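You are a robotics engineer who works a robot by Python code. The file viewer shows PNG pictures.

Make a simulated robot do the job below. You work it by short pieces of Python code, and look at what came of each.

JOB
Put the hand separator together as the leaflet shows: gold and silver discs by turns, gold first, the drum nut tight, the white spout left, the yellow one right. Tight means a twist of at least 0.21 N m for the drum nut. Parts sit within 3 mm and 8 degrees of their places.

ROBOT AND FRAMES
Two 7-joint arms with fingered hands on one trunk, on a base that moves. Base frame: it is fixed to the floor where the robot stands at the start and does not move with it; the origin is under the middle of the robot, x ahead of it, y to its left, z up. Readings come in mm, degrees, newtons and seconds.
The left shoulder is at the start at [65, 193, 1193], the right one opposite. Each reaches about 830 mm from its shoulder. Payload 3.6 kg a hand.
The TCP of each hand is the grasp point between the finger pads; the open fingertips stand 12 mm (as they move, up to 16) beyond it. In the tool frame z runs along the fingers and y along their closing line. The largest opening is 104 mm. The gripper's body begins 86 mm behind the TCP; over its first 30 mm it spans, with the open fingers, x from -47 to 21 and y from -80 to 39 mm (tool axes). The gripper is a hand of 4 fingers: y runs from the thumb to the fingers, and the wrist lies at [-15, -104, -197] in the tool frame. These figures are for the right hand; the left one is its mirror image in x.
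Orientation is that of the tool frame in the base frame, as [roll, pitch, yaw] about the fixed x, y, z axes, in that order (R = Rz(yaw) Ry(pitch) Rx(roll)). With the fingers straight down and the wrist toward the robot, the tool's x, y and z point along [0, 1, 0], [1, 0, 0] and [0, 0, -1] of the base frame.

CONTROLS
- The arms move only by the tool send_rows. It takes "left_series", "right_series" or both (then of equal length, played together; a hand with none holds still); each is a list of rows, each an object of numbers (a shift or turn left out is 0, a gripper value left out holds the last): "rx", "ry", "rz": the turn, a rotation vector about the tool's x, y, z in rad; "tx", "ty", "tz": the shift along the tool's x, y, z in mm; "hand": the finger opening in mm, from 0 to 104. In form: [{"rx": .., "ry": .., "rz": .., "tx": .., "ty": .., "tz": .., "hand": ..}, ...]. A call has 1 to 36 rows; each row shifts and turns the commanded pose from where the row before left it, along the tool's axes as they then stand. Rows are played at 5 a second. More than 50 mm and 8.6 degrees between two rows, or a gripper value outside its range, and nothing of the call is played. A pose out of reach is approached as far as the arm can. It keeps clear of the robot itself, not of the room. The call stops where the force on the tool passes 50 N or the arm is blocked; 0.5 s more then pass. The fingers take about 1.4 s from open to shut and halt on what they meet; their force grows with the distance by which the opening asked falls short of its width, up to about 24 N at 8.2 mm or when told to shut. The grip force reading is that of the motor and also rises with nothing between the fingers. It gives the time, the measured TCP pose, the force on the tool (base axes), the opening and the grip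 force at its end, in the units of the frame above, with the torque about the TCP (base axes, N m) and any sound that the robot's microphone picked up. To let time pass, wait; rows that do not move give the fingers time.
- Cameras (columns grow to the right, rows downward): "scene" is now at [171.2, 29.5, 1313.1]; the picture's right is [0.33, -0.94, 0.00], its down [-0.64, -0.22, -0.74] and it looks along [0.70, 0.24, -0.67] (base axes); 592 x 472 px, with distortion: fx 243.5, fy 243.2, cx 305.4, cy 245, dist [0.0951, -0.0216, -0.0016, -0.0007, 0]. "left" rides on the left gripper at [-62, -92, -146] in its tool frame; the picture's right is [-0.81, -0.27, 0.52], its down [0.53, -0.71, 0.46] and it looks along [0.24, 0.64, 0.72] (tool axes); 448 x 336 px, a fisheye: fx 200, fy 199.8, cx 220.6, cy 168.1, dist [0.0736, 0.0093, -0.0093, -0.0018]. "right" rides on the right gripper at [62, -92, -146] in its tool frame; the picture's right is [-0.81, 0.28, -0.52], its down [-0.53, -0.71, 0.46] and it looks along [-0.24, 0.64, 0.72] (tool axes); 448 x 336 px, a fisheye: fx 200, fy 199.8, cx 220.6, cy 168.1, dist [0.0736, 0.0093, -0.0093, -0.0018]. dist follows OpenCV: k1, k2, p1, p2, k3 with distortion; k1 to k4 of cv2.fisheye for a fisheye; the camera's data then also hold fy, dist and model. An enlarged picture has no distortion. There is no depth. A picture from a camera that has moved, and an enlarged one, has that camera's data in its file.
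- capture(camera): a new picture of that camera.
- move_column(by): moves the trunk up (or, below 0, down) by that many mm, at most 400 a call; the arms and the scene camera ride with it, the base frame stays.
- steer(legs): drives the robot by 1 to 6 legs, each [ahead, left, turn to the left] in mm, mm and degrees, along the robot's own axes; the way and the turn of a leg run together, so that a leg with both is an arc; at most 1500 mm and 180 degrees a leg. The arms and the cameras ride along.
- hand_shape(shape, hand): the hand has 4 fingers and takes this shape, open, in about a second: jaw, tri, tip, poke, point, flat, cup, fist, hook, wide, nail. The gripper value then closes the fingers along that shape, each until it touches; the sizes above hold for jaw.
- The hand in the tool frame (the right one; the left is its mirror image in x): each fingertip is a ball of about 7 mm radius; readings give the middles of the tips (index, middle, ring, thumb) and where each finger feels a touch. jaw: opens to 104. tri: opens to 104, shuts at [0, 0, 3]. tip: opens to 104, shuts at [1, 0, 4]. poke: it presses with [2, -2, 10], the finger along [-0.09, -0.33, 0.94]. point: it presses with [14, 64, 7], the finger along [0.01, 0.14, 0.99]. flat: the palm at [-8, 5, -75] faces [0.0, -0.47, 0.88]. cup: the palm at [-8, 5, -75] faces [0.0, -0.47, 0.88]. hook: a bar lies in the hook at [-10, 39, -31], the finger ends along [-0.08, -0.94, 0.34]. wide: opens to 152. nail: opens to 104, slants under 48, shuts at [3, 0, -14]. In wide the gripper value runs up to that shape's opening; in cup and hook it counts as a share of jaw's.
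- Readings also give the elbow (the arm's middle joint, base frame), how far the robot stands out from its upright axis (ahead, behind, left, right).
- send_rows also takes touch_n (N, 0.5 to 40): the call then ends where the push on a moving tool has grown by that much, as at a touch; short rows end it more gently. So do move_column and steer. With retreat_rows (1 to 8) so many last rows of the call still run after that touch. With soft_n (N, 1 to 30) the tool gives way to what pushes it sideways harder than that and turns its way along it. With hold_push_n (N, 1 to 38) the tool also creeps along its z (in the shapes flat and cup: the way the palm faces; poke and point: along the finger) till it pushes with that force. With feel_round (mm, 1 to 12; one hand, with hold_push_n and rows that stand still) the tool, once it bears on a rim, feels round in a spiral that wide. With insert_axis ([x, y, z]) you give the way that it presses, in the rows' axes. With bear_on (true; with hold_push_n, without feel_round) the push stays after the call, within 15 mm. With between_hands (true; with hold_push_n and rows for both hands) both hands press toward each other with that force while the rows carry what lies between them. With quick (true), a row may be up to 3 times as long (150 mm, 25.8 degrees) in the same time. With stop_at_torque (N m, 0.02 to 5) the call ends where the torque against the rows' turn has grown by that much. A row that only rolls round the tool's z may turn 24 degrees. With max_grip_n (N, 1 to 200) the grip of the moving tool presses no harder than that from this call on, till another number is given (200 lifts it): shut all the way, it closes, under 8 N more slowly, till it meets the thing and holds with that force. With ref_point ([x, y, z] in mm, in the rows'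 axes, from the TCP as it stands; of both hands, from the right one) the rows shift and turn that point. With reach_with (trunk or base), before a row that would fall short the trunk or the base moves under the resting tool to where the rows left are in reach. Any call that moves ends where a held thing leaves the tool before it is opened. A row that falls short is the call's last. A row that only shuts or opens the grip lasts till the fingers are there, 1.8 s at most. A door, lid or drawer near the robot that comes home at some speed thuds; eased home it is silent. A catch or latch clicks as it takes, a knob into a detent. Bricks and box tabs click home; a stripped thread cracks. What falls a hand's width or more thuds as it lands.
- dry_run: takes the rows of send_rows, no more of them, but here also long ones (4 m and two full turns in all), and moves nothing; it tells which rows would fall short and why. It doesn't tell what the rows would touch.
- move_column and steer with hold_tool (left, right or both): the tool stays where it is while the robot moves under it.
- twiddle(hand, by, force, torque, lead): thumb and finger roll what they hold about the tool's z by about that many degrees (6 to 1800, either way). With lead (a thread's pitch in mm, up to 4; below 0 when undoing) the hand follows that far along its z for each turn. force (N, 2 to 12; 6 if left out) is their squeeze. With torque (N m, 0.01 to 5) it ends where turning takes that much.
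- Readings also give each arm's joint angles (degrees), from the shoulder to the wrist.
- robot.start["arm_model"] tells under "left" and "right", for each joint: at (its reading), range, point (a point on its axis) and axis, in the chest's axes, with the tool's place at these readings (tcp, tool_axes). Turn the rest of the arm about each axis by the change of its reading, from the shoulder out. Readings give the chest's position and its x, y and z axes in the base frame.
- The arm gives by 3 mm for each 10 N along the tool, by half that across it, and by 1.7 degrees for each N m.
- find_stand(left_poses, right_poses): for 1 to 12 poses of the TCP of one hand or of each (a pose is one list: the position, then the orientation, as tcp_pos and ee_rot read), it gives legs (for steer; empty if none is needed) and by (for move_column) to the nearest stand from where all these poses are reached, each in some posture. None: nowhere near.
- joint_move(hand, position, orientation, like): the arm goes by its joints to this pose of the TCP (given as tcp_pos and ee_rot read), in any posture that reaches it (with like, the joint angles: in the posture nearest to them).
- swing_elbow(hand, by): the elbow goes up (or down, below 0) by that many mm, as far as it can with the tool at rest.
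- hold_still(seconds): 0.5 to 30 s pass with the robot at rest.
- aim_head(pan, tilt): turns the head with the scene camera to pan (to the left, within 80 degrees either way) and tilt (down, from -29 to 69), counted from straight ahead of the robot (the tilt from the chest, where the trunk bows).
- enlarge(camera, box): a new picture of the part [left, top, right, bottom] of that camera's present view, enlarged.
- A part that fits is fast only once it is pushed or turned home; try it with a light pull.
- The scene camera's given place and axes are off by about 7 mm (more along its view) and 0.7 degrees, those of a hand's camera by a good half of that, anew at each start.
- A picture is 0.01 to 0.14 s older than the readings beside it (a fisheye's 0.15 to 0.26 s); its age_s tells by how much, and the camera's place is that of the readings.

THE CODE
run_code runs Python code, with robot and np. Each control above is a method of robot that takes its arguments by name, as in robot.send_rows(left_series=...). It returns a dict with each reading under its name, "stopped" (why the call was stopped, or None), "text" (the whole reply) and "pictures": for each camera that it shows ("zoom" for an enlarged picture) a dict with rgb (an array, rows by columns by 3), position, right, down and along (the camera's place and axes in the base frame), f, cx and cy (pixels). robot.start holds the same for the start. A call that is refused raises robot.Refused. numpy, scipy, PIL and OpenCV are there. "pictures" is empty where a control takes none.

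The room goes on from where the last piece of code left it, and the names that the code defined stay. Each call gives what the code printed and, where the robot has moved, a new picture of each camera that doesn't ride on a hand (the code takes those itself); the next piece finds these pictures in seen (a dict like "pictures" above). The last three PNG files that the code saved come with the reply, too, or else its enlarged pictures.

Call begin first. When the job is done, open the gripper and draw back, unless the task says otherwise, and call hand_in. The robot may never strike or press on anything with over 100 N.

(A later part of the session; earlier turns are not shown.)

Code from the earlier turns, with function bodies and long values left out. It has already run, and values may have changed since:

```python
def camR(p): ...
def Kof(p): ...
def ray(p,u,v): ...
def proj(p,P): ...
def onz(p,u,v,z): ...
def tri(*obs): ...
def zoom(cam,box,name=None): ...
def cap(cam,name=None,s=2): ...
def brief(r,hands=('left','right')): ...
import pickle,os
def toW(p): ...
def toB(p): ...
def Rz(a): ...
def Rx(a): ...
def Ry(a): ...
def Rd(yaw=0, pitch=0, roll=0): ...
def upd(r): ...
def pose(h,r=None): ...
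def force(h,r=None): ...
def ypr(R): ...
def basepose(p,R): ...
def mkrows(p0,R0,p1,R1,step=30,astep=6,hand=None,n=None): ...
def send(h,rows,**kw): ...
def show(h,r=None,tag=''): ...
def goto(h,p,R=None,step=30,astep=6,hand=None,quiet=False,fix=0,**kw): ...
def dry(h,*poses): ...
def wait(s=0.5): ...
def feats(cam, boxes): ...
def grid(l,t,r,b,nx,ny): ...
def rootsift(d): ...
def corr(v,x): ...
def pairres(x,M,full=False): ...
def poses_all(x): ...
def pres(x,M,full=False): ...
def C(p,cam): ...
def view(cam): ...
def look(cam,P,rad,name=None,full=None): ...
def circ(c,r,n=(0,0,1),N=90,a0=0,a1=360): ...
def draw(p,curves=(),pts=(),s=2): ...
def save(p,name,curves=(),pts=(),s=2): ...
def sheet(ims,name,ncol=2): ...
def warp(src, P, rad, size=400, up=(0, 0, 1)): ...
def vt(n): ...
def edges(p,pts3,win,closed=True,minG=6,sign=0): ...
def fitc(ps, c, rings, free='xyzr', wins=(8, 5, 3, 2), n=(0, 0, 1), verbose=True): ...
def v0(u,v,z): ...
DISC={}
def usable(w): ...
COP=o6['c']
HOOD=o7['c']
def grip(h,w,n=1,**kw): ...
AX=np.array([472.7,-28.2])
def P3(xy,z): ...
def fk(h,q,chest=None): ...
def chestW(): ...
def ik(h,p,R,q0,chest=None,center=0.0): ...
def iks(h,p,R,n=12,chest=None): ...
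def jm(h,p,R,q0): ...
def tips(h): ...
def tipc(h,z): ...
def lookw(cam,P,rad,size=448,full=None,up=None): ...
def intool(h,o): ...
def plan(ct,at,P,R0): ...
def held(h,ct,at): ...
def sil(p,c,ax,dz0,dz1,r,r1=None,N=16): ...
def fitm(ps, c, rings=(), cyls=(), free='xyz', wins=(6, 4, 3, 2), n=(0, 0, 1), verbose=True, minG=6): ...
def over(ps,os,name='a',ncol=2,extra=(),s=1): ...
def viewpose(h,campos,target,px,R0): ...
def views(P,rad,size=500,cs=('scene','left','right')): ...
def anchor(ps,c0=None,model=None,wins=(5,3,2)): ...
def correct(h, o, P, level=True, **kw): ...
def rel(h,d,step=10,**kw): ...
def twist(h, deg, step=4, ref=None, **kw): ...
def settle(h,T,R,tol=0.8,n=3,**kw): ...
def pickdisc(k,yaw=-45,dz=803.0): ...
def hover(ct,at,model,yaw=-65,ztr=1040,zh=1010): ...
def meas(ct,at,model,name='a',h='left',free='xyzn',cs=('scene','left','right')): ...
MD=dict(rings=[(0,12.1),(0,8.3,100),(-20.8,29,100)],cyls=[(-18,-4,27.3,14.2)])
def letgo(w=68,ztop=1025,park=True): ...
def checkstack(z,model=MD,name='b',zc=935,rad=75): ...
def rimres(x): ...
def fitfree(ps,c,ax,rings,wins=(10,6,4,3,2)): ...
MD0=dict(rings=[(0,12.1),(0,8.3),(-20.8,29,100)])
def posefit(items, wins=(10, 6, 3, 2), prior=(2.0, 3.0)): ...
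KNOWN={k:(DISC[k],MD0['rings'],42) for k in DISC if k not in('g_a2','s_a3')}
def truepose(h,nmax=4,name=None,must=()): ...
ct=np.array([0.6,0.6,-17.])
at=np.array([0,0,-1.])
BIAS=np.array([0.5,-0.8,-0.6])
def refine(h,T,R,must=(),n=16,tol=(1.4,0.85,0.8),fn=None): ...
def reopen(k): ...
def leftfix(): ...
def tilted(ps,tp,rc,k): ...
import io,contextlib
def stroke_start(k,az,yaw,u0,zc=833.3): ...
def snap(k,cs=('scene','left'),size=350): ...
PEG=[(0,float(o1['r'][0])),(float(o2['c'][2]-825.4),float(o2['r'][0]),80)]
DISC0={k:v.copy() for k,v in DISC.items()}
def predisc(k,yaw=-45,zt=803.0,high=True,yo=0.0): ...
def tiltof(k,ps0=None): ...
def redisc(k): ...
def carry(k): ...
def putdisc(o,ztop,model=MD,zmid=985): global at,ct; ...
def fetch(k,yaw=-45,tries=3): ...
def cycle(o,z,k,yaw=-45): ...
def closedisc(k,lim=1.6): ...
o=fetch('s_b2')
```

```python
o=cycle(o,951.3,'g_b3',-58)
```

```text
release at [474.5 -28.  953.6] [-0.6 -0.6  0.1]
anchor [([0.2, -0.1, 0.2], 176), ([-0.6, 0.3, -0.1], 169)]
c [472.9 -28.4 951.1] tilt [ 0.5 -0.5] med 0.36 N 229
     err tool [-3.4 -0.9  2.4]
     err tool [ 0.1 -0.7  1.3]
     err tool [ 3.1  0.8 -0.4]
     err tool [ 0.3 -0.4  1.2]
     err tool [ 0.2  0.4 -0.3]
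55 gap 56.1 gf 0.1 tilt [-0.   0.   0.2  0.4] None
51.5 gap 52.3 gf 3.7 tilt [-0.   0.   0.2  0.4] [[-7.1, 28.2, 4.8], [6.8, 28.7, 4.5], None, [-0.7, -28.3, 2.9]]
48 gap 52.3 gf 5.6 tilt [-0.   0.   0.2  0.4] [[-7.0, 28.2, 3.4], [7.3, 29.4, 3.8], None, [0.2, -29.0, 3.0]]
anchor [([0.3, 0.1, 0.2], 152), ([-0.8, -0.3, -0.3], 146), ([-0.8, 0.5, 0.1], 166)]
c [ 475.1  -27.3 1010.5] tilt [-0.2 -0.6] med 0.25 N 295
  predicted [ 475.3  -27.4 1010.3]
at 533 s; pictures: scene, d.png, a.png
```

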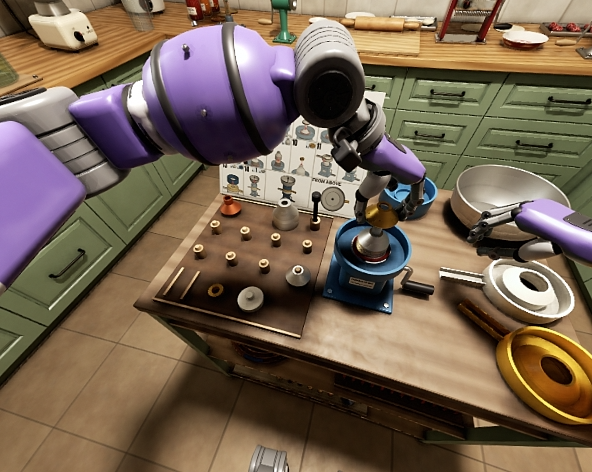

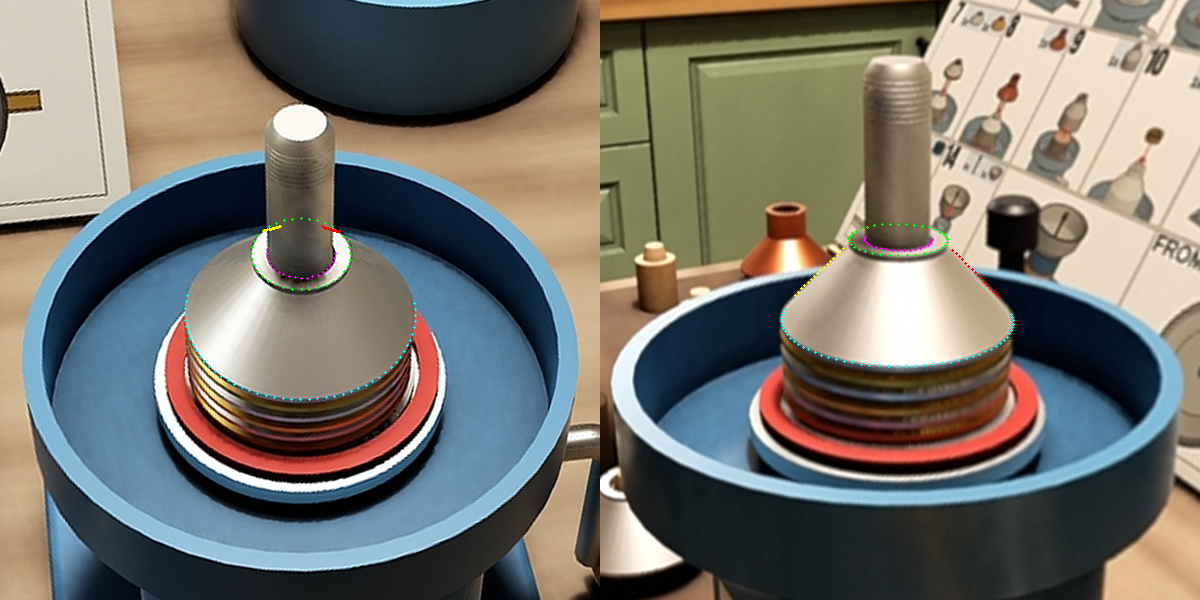

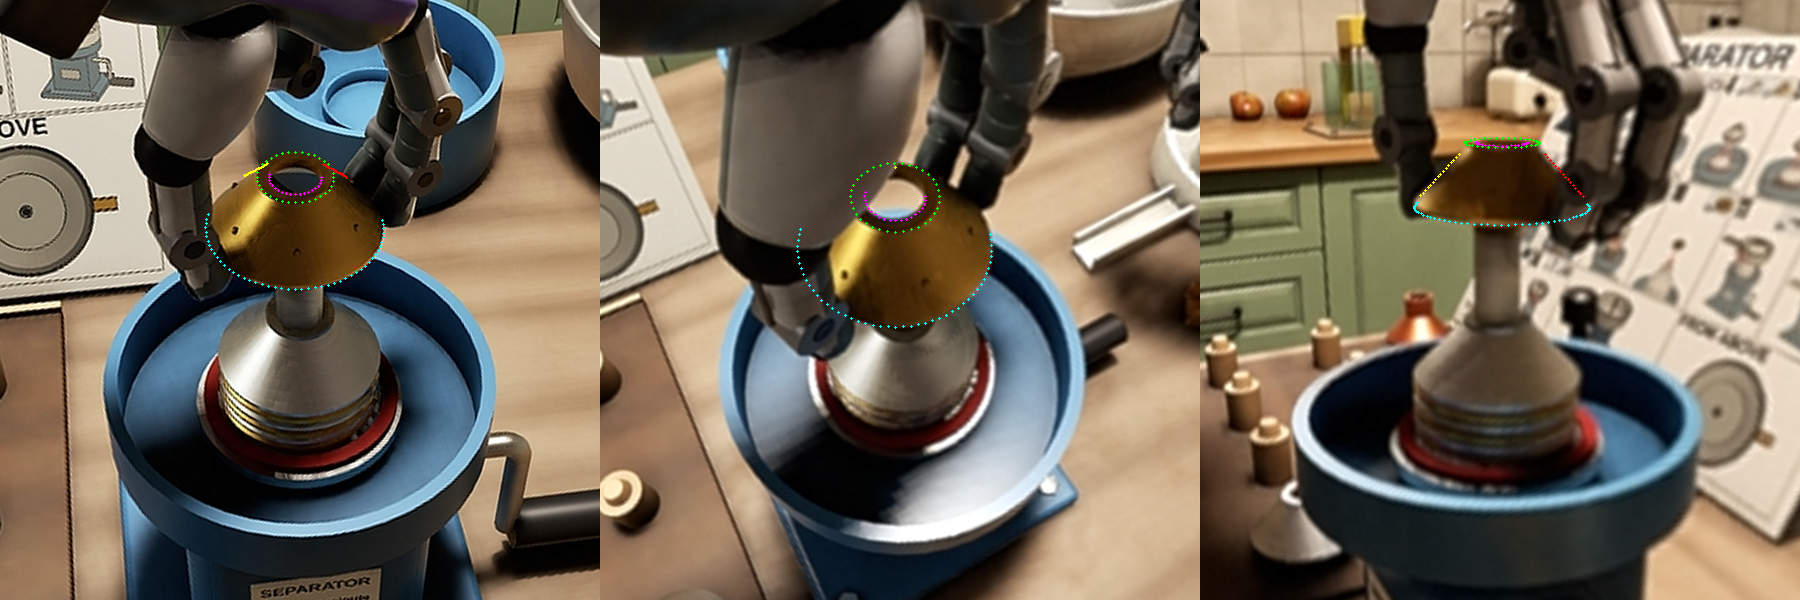

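```python
o=putdisc(o,954.9);os.rename('b.png','d.png')
R=Rd(-45,0.9);T=P3(DISC['s_a3'],803.9)-Rd(-45)@[0.2,0.1,0];Tr=T-BIAS
goto('left',P3(Tr,1000),R,step=40,hand=72,quiet=True);goto('left',P3(Tr,850),R,step=25,quiet=True);r=goto('left',Tr+[0,0,2],R,step=6,touch_n=3)
f=view('left');save(f,'a',[circ(c,rg[0][1]) for c,rg,rad in KNOWN.values()])
print({k:proj(f,v[0])[0] for k,v in KNOWN.items()});print(truepose('left',must=('s_a3',),name='b')[0]-T)
```

```text
release at [471.9 -28.2 955.2] [ 0.3  0.1 -0.2]
anchor [([0.2, -0.1, 0.2], 179), ([-0.2, 0.1, 0.1], 161)]
c [472.6 -28.5 954.8] tilt [-0.1 -0.6] med 0.31 N 227
[left] t=548.2 p=[435.2 112.6 807.2] ypr=[-45.1   0.9  -0.2] F=[-0.1 -0.5  0.2] T=[-0.01, 0.0, -0.02] gap=72.9 gf=0.0 stop=None
    > left joints allow a turn about the tool's z of: [200.0, -90.0]
{'float': array([261.5, 341. ]), 'nut': array([218.1, 414.9]), 'hood': array([ 79.5, 215. ]), 'cop': array([ 56.9, 315.2]), 'hous': array([185.1,  22.3]), 'peg_g_a0': array([111.6, 408.8]), 'peg_s_a1': array([133.1, 361.2]), 'peg_g_a2': array([166.1, 288.7]), 'peg_s_b0': array([ 80.5, 356.6]), 's_a3': array([208.4, 202.6]), 'peg_g_b1': array([ 97.9, 308.6]), 'peg_s_b2': array([123.5, 248.3]), 'peg_g_b3': array([154.9, 183.3])}
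['s_a3'] posefit [-3.8  2.6  6.6  0.1  0.1  0. ] med 0.51 N 42
[-5.2  2.9  9.8]
at 548 s; pictures: scene, d.png, a.png, b.png
```

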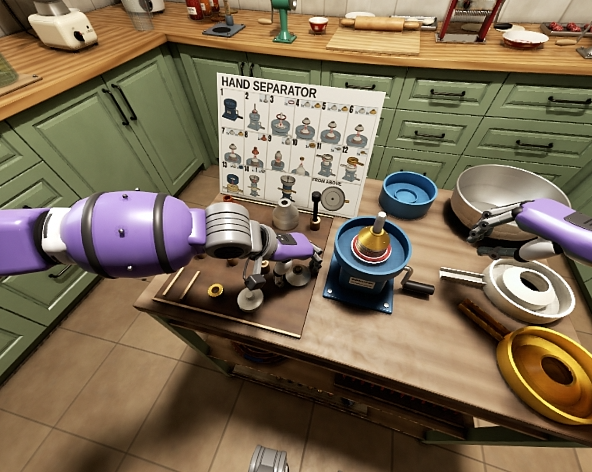

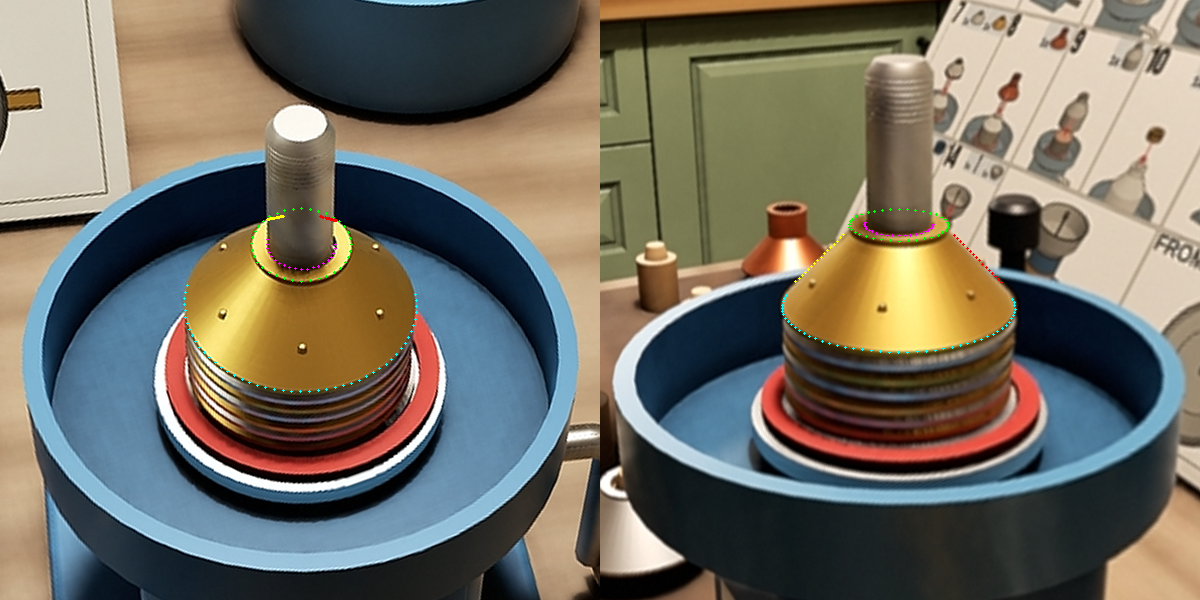

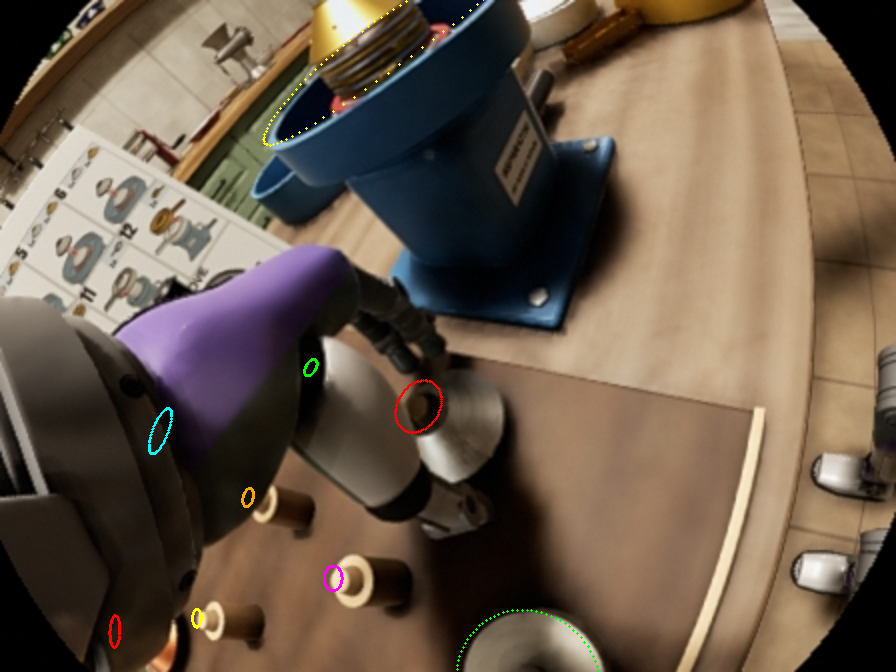

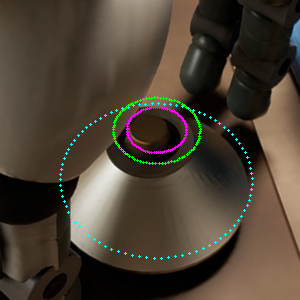

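```python
KNOWN['hous']=(P3(AX,919.5),[(0,71,100),(0,65.8,100)],85)
def fn():
    with contextlib.redirect_stdout(io.StringIO()) as s_: pt,Rt=truepose('left',nmax=5,name='b',must=('s_a3','peg_g_a2','peg_g_b1','float','hous'))
    print(s_.getvalue().strip()[-60:],end=' ');return T-pt
ok=refine('left',T,R,tol=(1.4,0.7,0.7),n=20,fn=fn);print(ok)
```

```text
_a3'] posefit [ 0.9 -0.6  0.3  0.8  0.1 -0.6] med 0.29 N 322      err tool [ 0.6 -0.1  3.6]
_a3'] posefit [ 1.  -0.   0.5  2.8 -1.6 -0.3] med 0.26 N 322      err tool [-1.2  0.2 -0.1]
True
at 550 s; pictures: scene, b.png
```

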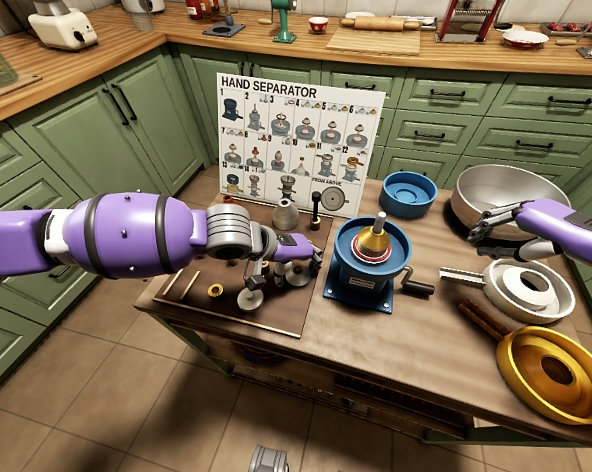

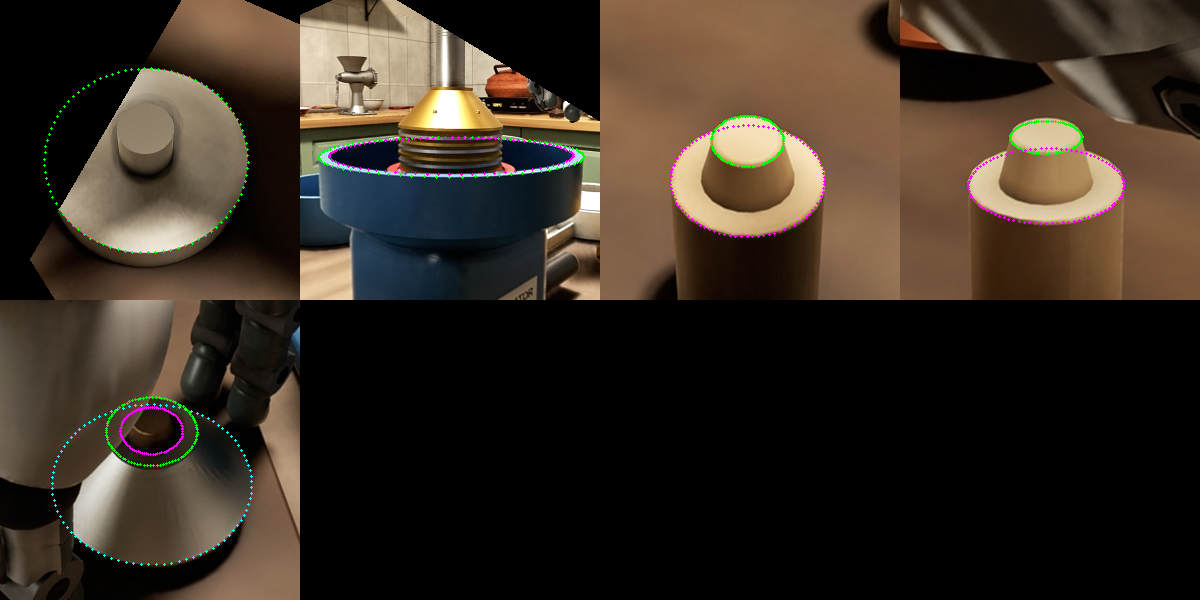

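```python
ok,dt=closedisc('s_a3',lim=2.5)
if ok: o=carry('s_a3')
else: sheet(snap('s_a3'),'c')
```

```text
55 gap 55.9 gf 0.0 tilt [-0.4  1.  -0.5  1.3] None
51.5 gap 50.4 gf 0.1 tilt [-0.4  1.  -0.5  1.3] None
at 557 s; pictures: scene, c.png
```

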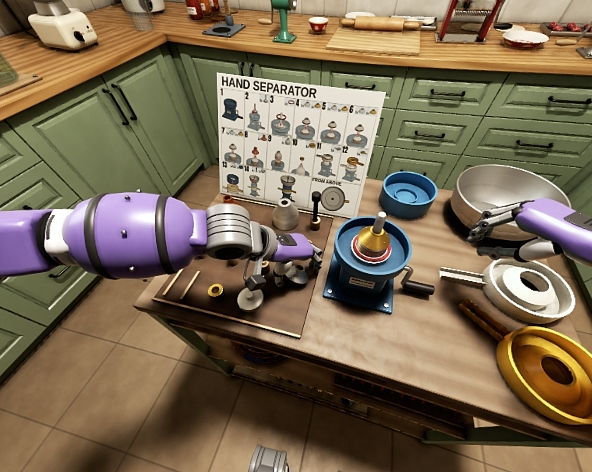

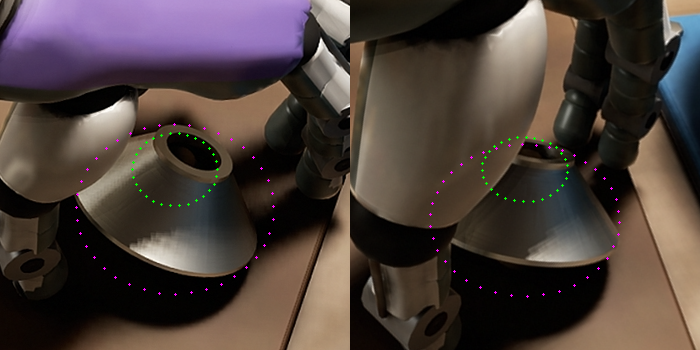

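```python
grip('left',84,1)
rel('left',[0,0,80],step=6,touch_n=3,quiet=True)
KNOWN.pop('s_a3')
goto('left',[470,210,900],Rd(-45),quiet=True)
upd(robot.hand_shape(shape='poke',hand='left'));wait(4)
app=leftfix()
pb=[lookw('scene',DISC['s_a3']-[0,0,8],45,500),app(lookw('left',DISC['s_a3']-[0,0,8],45,500))]
sheet([draw(z,[circ(P3(DISC0['s_a3'],825.4),5)],s=1) for z in pb],'a')
```

```text
['peg_g_a2', 'peg_s_b2', 'peg_s_a1', 'peg_g_b3'] posefit [ 0.3 -0.1 -1.7 -0.7  0.   1.2] med 0.27 N 262
at 568 s; pictures: scene, a.png
```

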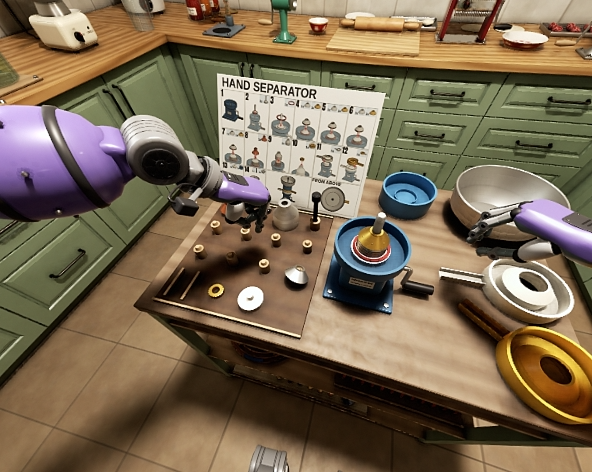

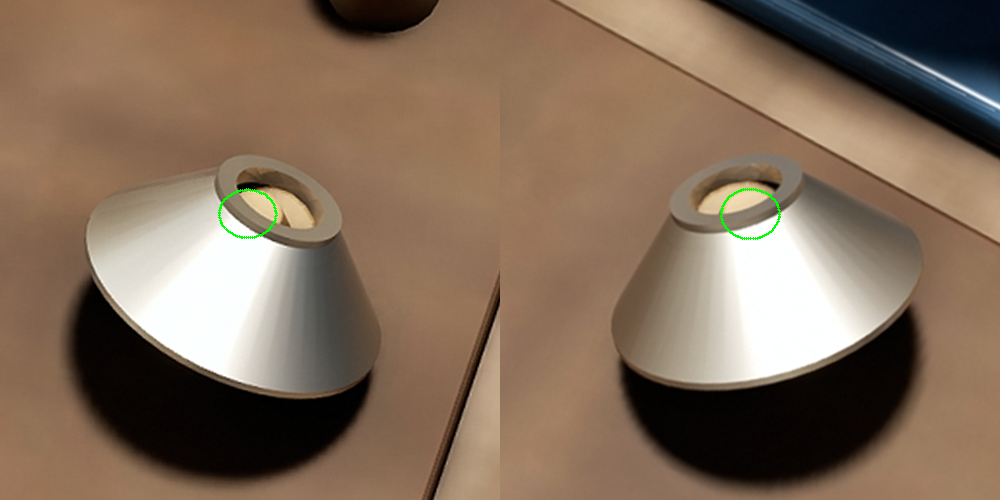

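```python
DISC['s_a3']=DISC0['s_a3'].copy()
top,res=tri((pb[0],280,198),(pb[1],237,191));print(top,res)
ob=fitm(pb,top,rings=[(0,12.1),(0,8.3),(-20.3,29,100)],n=[0.42,-0.33,0.85],free='xyzn',wins=(14,10,6,4,3,2));ax=ob['ax']
print('top rel peg',ob['c']-P3(DISC['s_a3'],0),'tilt',np.degrees(np.arccos(ax[2])),'az',np.degrees(np.arctan2(ax[1],ax[0])))
over(pb,[ob])
```

```text
[442.4 108.7 823.2] [0.5 0.5]
c [442.4 108.9 823.8] tilt [ 26.9 -14.1] med 0.55 N 180
top rel peg [  5.6  -3.8 823.8] tilt 32.079470810193264 az -27.68890380125279
at 568 s; pictures: a.png
```

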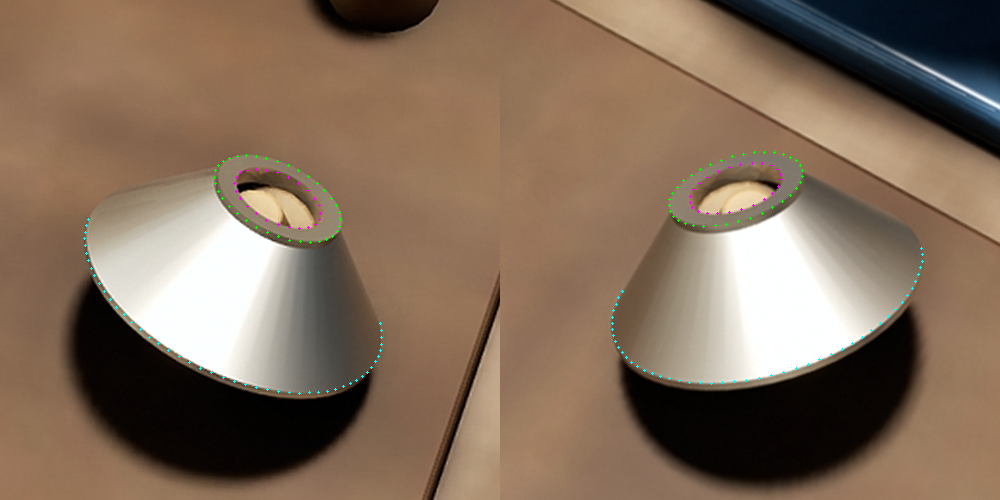

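```python
R=Rd(-35);az=-32;u=np.array([np.cos(np.radians(az)),np.sin(np.radians(az)),0]);T=P3(DISC['s_a3'],833.0)+u*18-R@np.array([-1.6,-0.5,3.5])
goto('left',P3(T-BIAS,900),R,quiet=True);r=goto('left',T-BIAS,R,step=6,touch_n=2,quiet=True);print(pose('left')[0],T-BIAS)
ims=snap('s_a3')
for d in(12,5,5):
    p,_=pose('left');r=rel('left',-u*d+[0,0,0.5*((T-BIAS)[2]-p[2])],step=1.1,touch_n=2.5,quiet=True);print(pose('left')[0],force('left')[0]);wait(0.5);ims+=snap('s_a3')
    if r['stopped']: break
sheet(ims,'a',4)
```

```text
[452.  103.6 836.8] [452.9 105.1 837.1]
[442.  109.  837.1] [-0.6 -0.6 -1. ]
[437.2 112.8 837.8] [-0.5 -0.5  0.1]
[434.9 113.8 836.6] [-0.4  0.4  0.4]
at 579 s; pictures: scene, a.png
```

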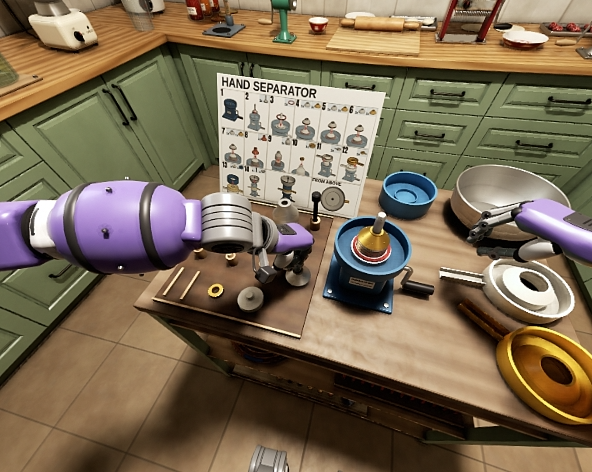

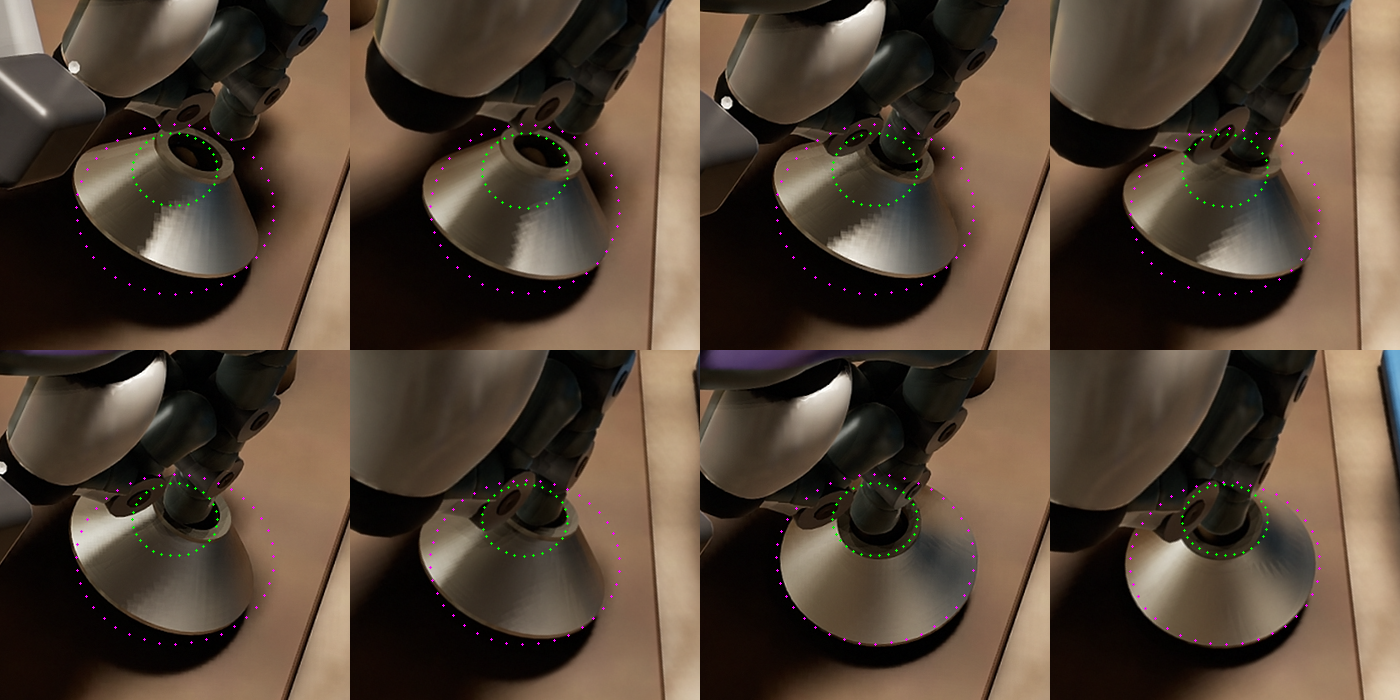

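```python
rel('left',[0,0,70],step=10,quiet=True)
goto('left',[470,260,930],Rd(-45),quiet=True)
upd(robot.hand_shape(shape='tri',hand='left'));grip('left',72,1)
redisc('s_a3')
def lastdisc(yo=0.0,zt=804.0):
    global T,R
    R=Rd(-45,0.9);T=P3(DISC['s_a3'],zt)-Rd(-45)@[0.2,yo,0];Tr=T-BIAS
    if np.linalg.norm(pose('left')[0]-T)>10:
        goto('left',P3(Tr,920),R,step=40,hand=72,quiet=True);goto('left',P3(Tr,850),R,step=25,quiet=True);r=goto('left',Tr+[0,0,1],R,step=6,touch_n=3,quiet=True)
    if not refine('left',T,R,tol=(1.0,0.6,0.6),n=25,fn=fn): return False,None
    return closedisc('s_a3',lim=0.8)
ok,dt=lastdisc();print(ok);sheet(snap('s_a3'),'c');os.remove('b.png')
```

```text
s_a3 rel peg [ 0.2 -0.3  0. ] off [ 0.1 -0.9  0. ] med 0.26 110
_a3'] posefit [ 0.1  0.9 -0.   0.4 -2.2 -0.1] med 0.28 N 322      err tool [1.2 1.  0.7]
_a3'] posefit [ 2.2 -0.5 -0.   1.8 -2.3 -0.4] med 0.27 N 324      err tool [-2.9 -2.4 -0.8]
_a3'] posefit [ 1.  -0.2  0.   0.3 -3.5  1.4] med 0.29 N 318      err tool [-0.1  1.   0.5]
_a3'] posefit [ 1.6  0.9  0.4  1.5 -3.5 -0.1] med 0.26 N 317      err tool [-1.1  0.6 -0.1]
_a3'] posefit [ 1.6  0.9  0.3  1.4 -3.2 -0.1] med 0.27 N 322      err tool [-0.8  0.6 -0.2]
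_a3'] posefit [ 1.4  0.6 -0.2  2.1 -3.5  1.7] med 0.27 N 323      err tool [-2.4 -1.6 -0.3]
_a3'] posefit [-0.7  0.7  0.6  1.1 -1.1  0. ] med 0.27 N 317      err tool [1.4 2.5 0.8]
_a3'] posefit [-0.7  0.7  0.6  0.8 -1.4 -0. ] med 0.29 N 314      err tool [ 0.8  1.7 -0.6]
_a3'] posefit [ 0.8  0.4  0.8 -0.5 -4.7 -0.4] med 0.28 N 322      err tool [ 0.1 -1.1  1.3]
_a3'] posefit [ 1.  -0.1  0.9  0.8 -1.2  0.4] med 0.27 N 313      err tool [ 0.7 -1.2  1.5]
_a3'] posefit [ 0.2 -2.1 -0.6  2.2 -1.1  0.8] med 0.27 N 316      err tool [ 2.5 -1.5 -0.3]
_a3'] posefit [ 0.2 -2.1 -0.6  2.4 -0.9  0.8] med 0.28 N 316      err tool [ 2.6 -1.6 -0.5]
_a3'] posefit [ 1.2 -0.3  0.8  1.1 -1.3 -0.9] med 0.26 N 325      err tool [ 0.1  0.6 -0.1]
_a3'] posefit [ 1.1 -0.2  0.6  0.9 -1.9 -0.9] med 0.27 N 320      err tool [ 0.3  0.5 -0.2]
55 gap 54.9 gf 0.4 tilt [-0.  -0.1  1.2  2.5] [None, [6.4, 29.0, 4.4], None, [-1.4, -28.2, 2.5]]
False
at 614 s; pictures: scene, c.png
```

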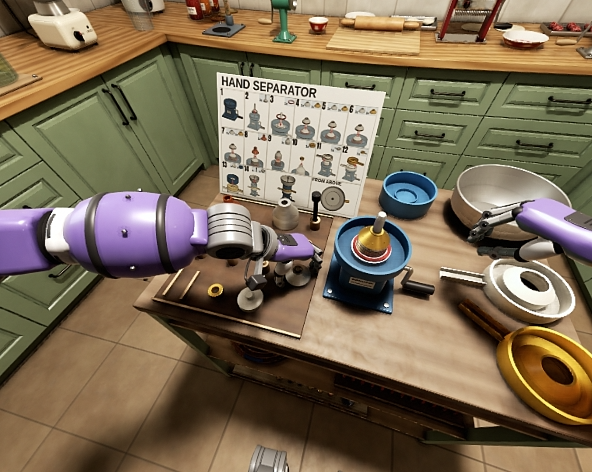

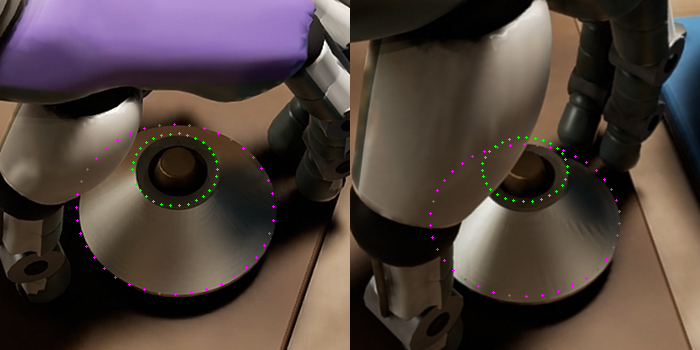

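```python
def closedisc2(k):
    r=grip('left',62,1,max_grip_n=2);t0,_=tiltof(k)
    for w,f in((58.5,2),(54.8,2),(51.5,4),(48,5)):
        r=grip('left',w,3,max_grip_n=f)
        if w==58.5: continue
        tc=r.get('left_touch');both=bool(tc and tc[3] and (tc[0] or tc[1]))
        if w>54: t,ps=tiltof(k);dt=t-t0
        print(w,'gap',r['left_finger_gap'],'gf',r['left_gripper_force'],'tilt',dt.ravel(),tc)
        if (w>54 and abs(dt[0,1])>(1.2 if both else 0.6)) or (w<54 and (r['left_gripper_force']<1.5 or r['left_finger_gap']<50.3)):
            send('left',[{'hand':float(a)} for a in(56,60,64,72)]+[{}]*4);return False,dt
    return True,dt
print((fn())@R)
ok,dt=closedisc2('s_a3');KNOWN['s_a3']=(DISC['s_a3'],MD0['rings'],42)
if ok: o=carry('s_a3')
else: sheet(snap('s_a3'),'c')
os.remove('b.png')
```

```text
_a3'] posefit [ 0.9 -0.1  0.4 -0.3 -4.  -0.7] med 0.27 N 319 [ 0.2  0.4 -0.1]
54.8 gap 54.2 gf 0.5 tilt [-0.2 -0.2  1.5  3.2] [None, [7.6, 29.0, 3.9], None, [-0.2, -27.9, 2.5]]
51.5 gap 53.1 gf 4.0 tilt [-0.2 -0.2  1.5  3.2] [[-7.0, 27.3, 4.3], [7.1, 27.8, 4.0], None, [0.1, -28.3, 2.8]]
48 gap 52.1 gf 5.1 tilt [-0.2 -0.2  1.5  3.2] [[-5.4, 29.0, 3.8], [6.9, 29.1, 3.9], None, [0.0, -27.6, 2.8]]
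anchor [([0.2, 0.1, 0.2], 153), ([-0.4, 0.6, -0.4], 144), ([-0.7, 0.4, 0.1], 161)]
c [ 472.5  -26.9 1010. ] tilt [-0.4 -0.4] med 0.38 N 304
  predicted [ 472.2  -26.7 1008.8]
at 627 s; pictures: scene, a.png
```

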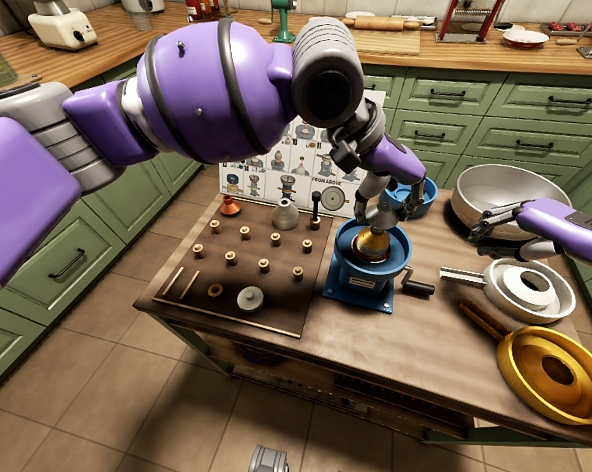

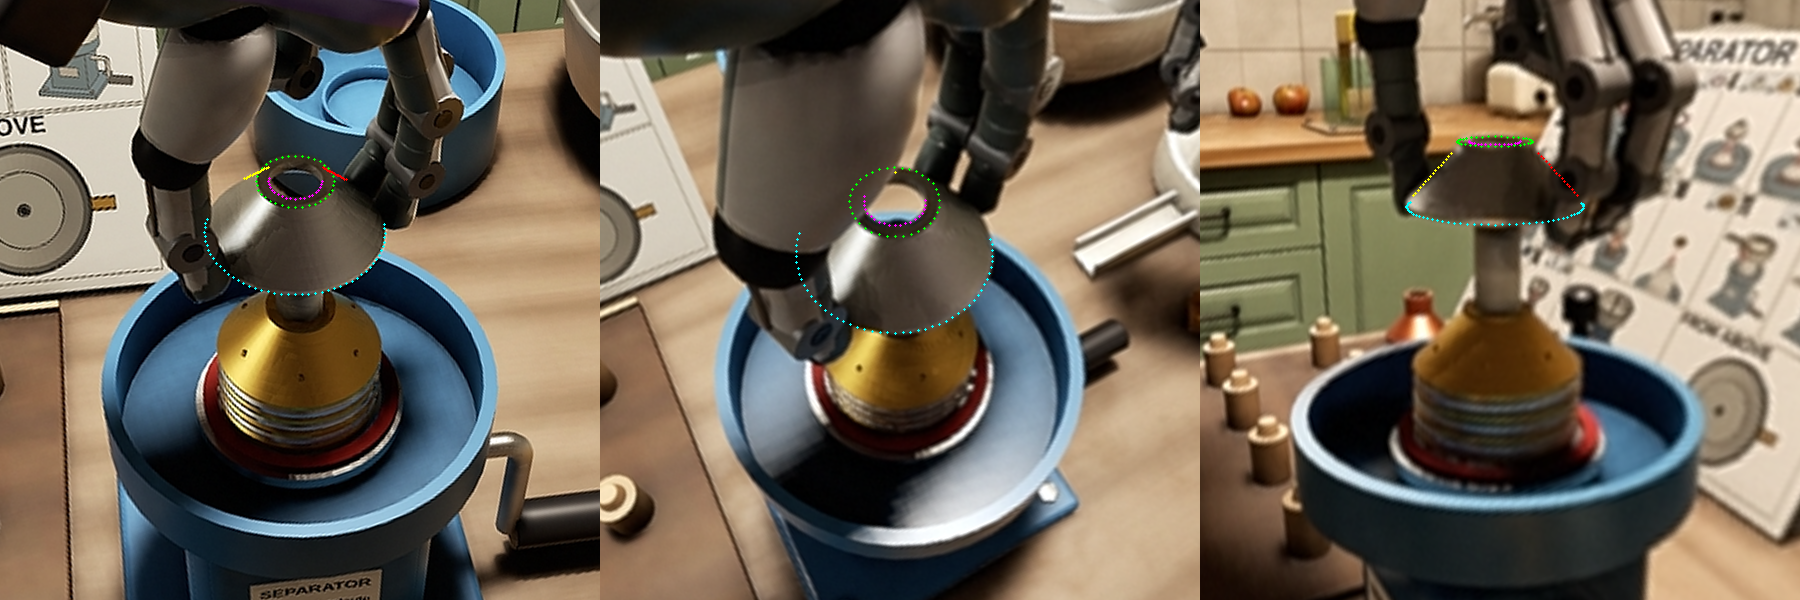

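```python
o=putdisc(o,958.5);os.rename('b.png','d.png')
R=Rd(-45,0.9);T=P3(COP,832.3)-Rd(-45)@[0.2,1.0,0];Tr=T-BIAS
print(dry('left',(P3(T,1000),R),(T,R)).split('\n')[0])
goto('left',P3(Tr,1000),R,step=40,hand=45,quiet=True);goto('left',P3(Tr,865),R,step=25,quiet=True);r=goto('left',Tr,R,step=6,touch_n=3,quiet=True)
ok=refine('left',T,R,must=('cop',),tol=(1.2,1.0,1.2));print(ok)
```

```text
release at [474.3 -26.2 959. ] [ 0.4 -0.2  0.3]
anchor [([0.2, -0.1, 0.2], 177), ([-0.5, 0.2, -0.1], 157)]
c [473.  -28.5 958.5] tilt [ 0.4 -0.7] med 0.34 N 231
every row is in reach
     err tool [-1.8  2.8  0.4]
     err tool [ 0.4 -2.  -0.3]
     err tool [ 0.4 -1.   0.6]
     err tool [ 0.1  3.1 -0.3]
     err tool [0.5 1.3 1.7]
     err tool [0.1 1.1 1.4]
     err tool [ 1.  -1.7  1.7]
     err tool [ 1.   0.3 -0.3]
True
at 651 s; pictures: scene, d.png, b.png
```

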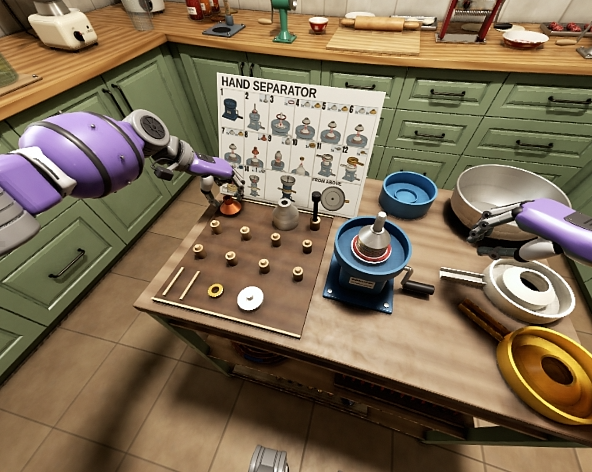

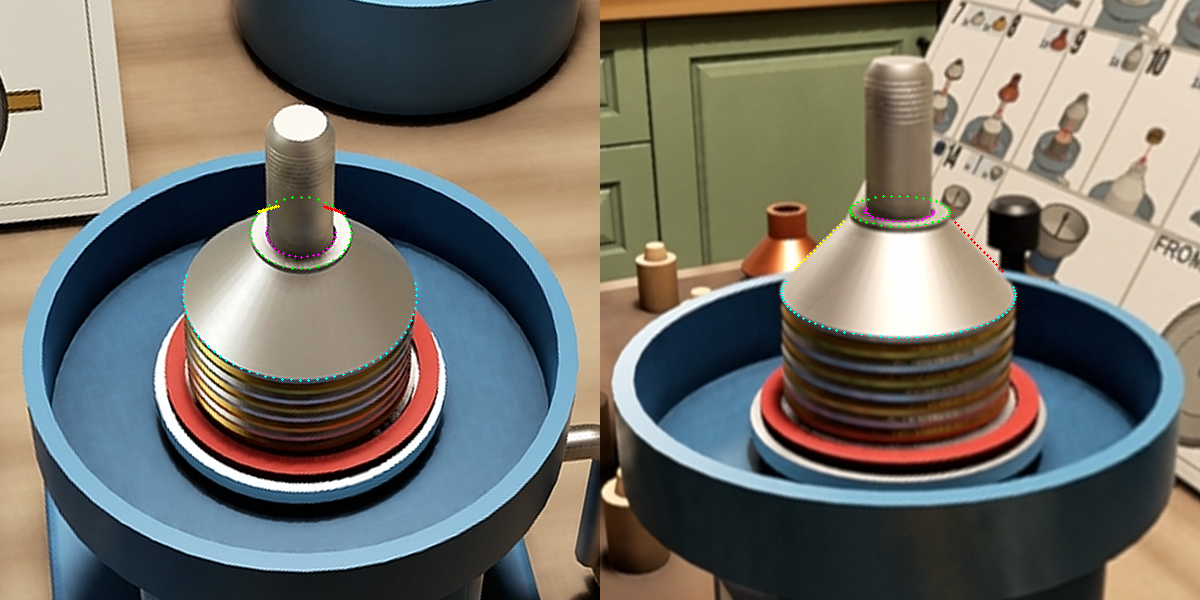

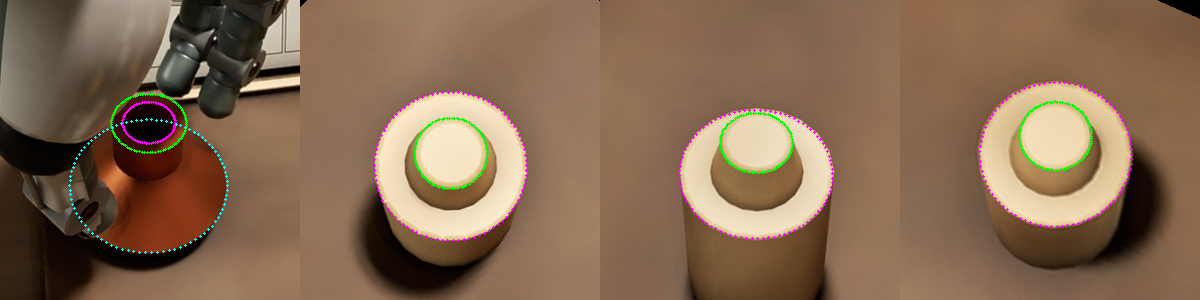

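```python
grip('left',28,1,max_grip_n=3);grip('left',20,2);r=grip('left',0,3,max_grip_n=7);print(r['left_finger_gap'],r['left_gripper_force'],r.get('left_touch'))
KNOWN.pop('cop')
r=rel('left',[0,0,40],step=4,touch_n=4,quiet=True);assert not r['stopped']
MC=dict(rings=[(0,12),(0,8.4,100),(-34.9,29.1,100)],cyls=[(-32,-19,27,14.5)])
o=hover(np.array([0.6,2.0,-3.5]),np.array([0,0,-1.]),MC,ztr=1055,zh=1024)
```

```text
17.1 6.7 [[-6.2, 10.7, 3.2], [7.4, 13.2, 3.2], None, [1.3, -10.2, 3.0]]
anchor [([0.3, 0.2, 0.2], 160), ([-0.4, 0.0, -0.2], 157), ([-0.7, 0.4, 0.1], 157)]
c [ 474.3  -29.7 1023. ] tilt [ 1.3 -2.1] med 0.35 N 272
  predicted [ 473.7  -29.2 1021.7]
at 665 s; pictures: scene, a.png
```

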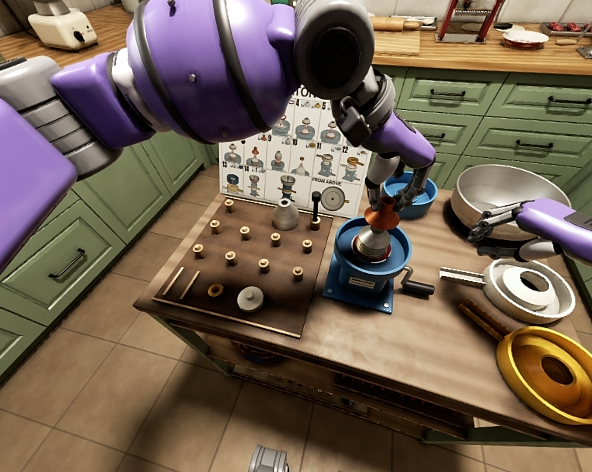

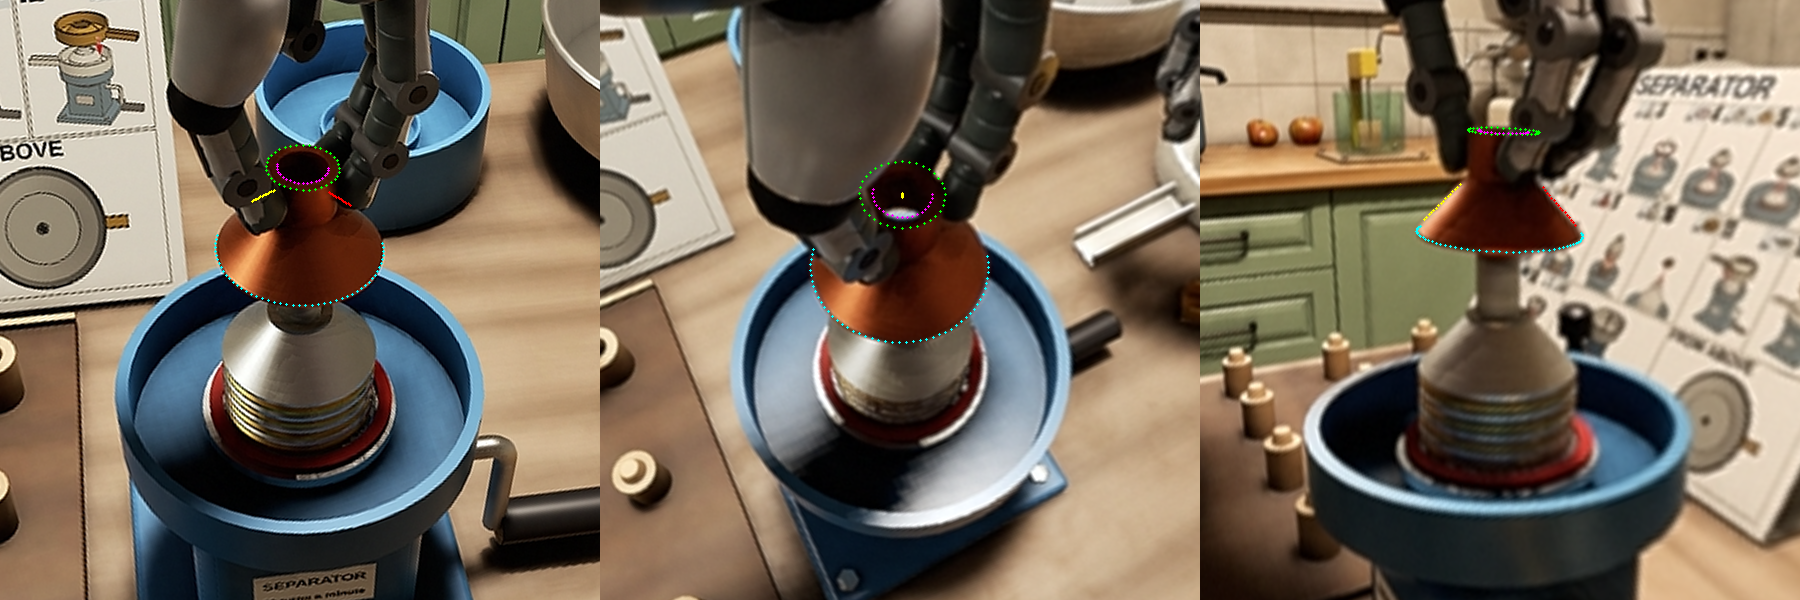

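```python
ct,at=intool('left',o)
r=correct('left',o,P3(AX+0.2*(o['c'][:2]-AX),1016),step=3,quiet=True)
r=rel('left',[0,0,-41],step=2,touch_n=2.5);c=held('left',ct,at)[0];print(c)
if c[2]<980:
    letgo(40,1035);o=checkstack(977,MC,zc=950,rad=80)
else: o=meas(ct,at,MC)
```

```text
[left] t=670.7 p=[470.7 -26.1 972.2] ypr=[-64.9   2.3   0.1] F=[-0.7  1.4  0.7] T=[-0.01, -0.03, -0.01] gap=17.8 gf=6.8 stop=stopped in row 21 (left hand): the force on the tool changed by as much as was asked; the commanded pose now lies on the row's line, as far along as the tool got
    > left_touch: [[-5.8, 9.9, 4.4], [6.7, 12.2, 4.8], -, [0.7, -10.1, 2.8]]
    > left joints allow a turn about the tool's z of: [170.0, -160.0]
    > stopped in row 21 (left hand): the force on the tool changed by as much as was asked; the commanded pose now lies on the row's line, as far along as the tool got
[472.6 -28.  977.1]
anchor [([0.2, -0.2, 0.2], 179), ([-0.5, 0.2, -0.1], 154)]
c [472.6 -27.7 976.1] tilt [-0.4  0.6] med 0.27 N 245
at 676 s; pictures: scene, b.png
```

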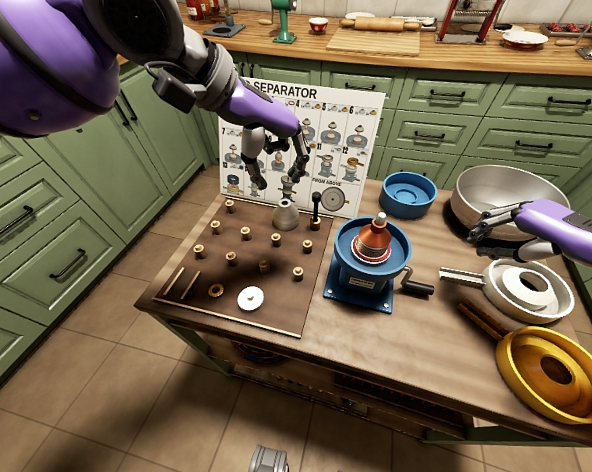

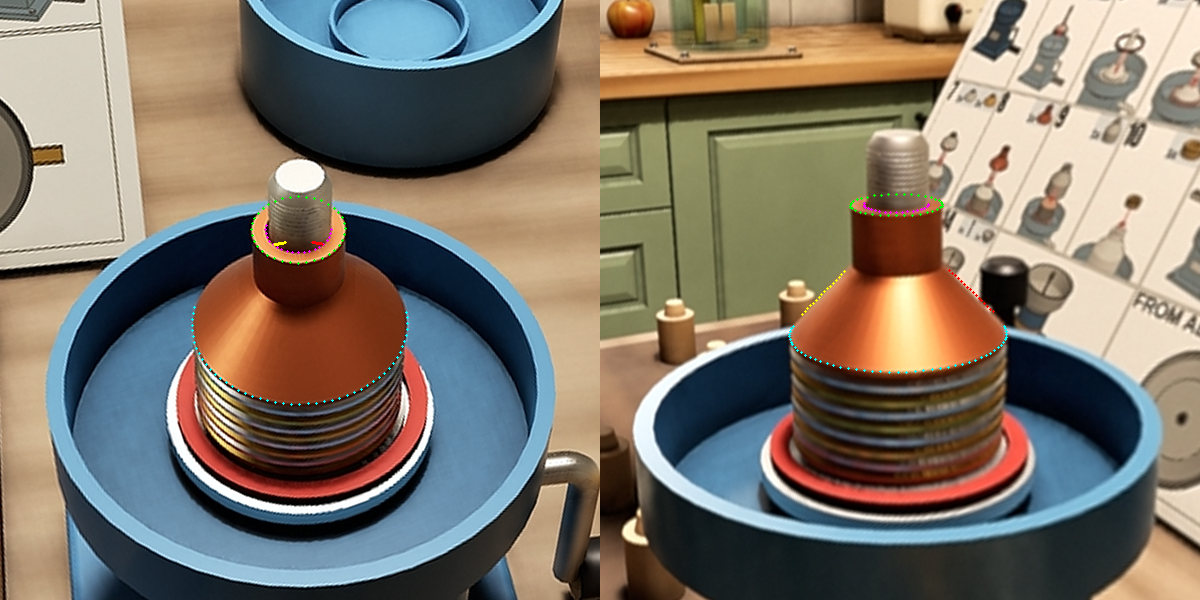

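```python
R=Rd(-48,0.9);T=P3(HOOD,820.5)-Rd(-48)@[0.2,0,0];Tr=T-BIAS
print(dry('left',(P3(T,1000),R),(T,R)).split('\n')[0])
goto('left',P3(Tr,1000),R,step=40,hand=88,quiet=True);goto('left',P3(Tr,885),R,step=25,quiet=True);r=goto('left',Tr,R,step=6,touch_n=3,quiet=True)
assert not r['stopped']
ok=refine('left',T,R,tol=(1.5,1.5,1.5));print(ok)
ps=views(HOOD-[0,0,30],70,450,cs=('scene','left'));sheet([draw(z,tipc('left',z),s=1) for z in ps],'a');os.remove('b.png')
```

```text
every row is in reach
     err tool [-0.4 -0.  -0.3]
True
at 682 s; pictures: scene, a.png
```

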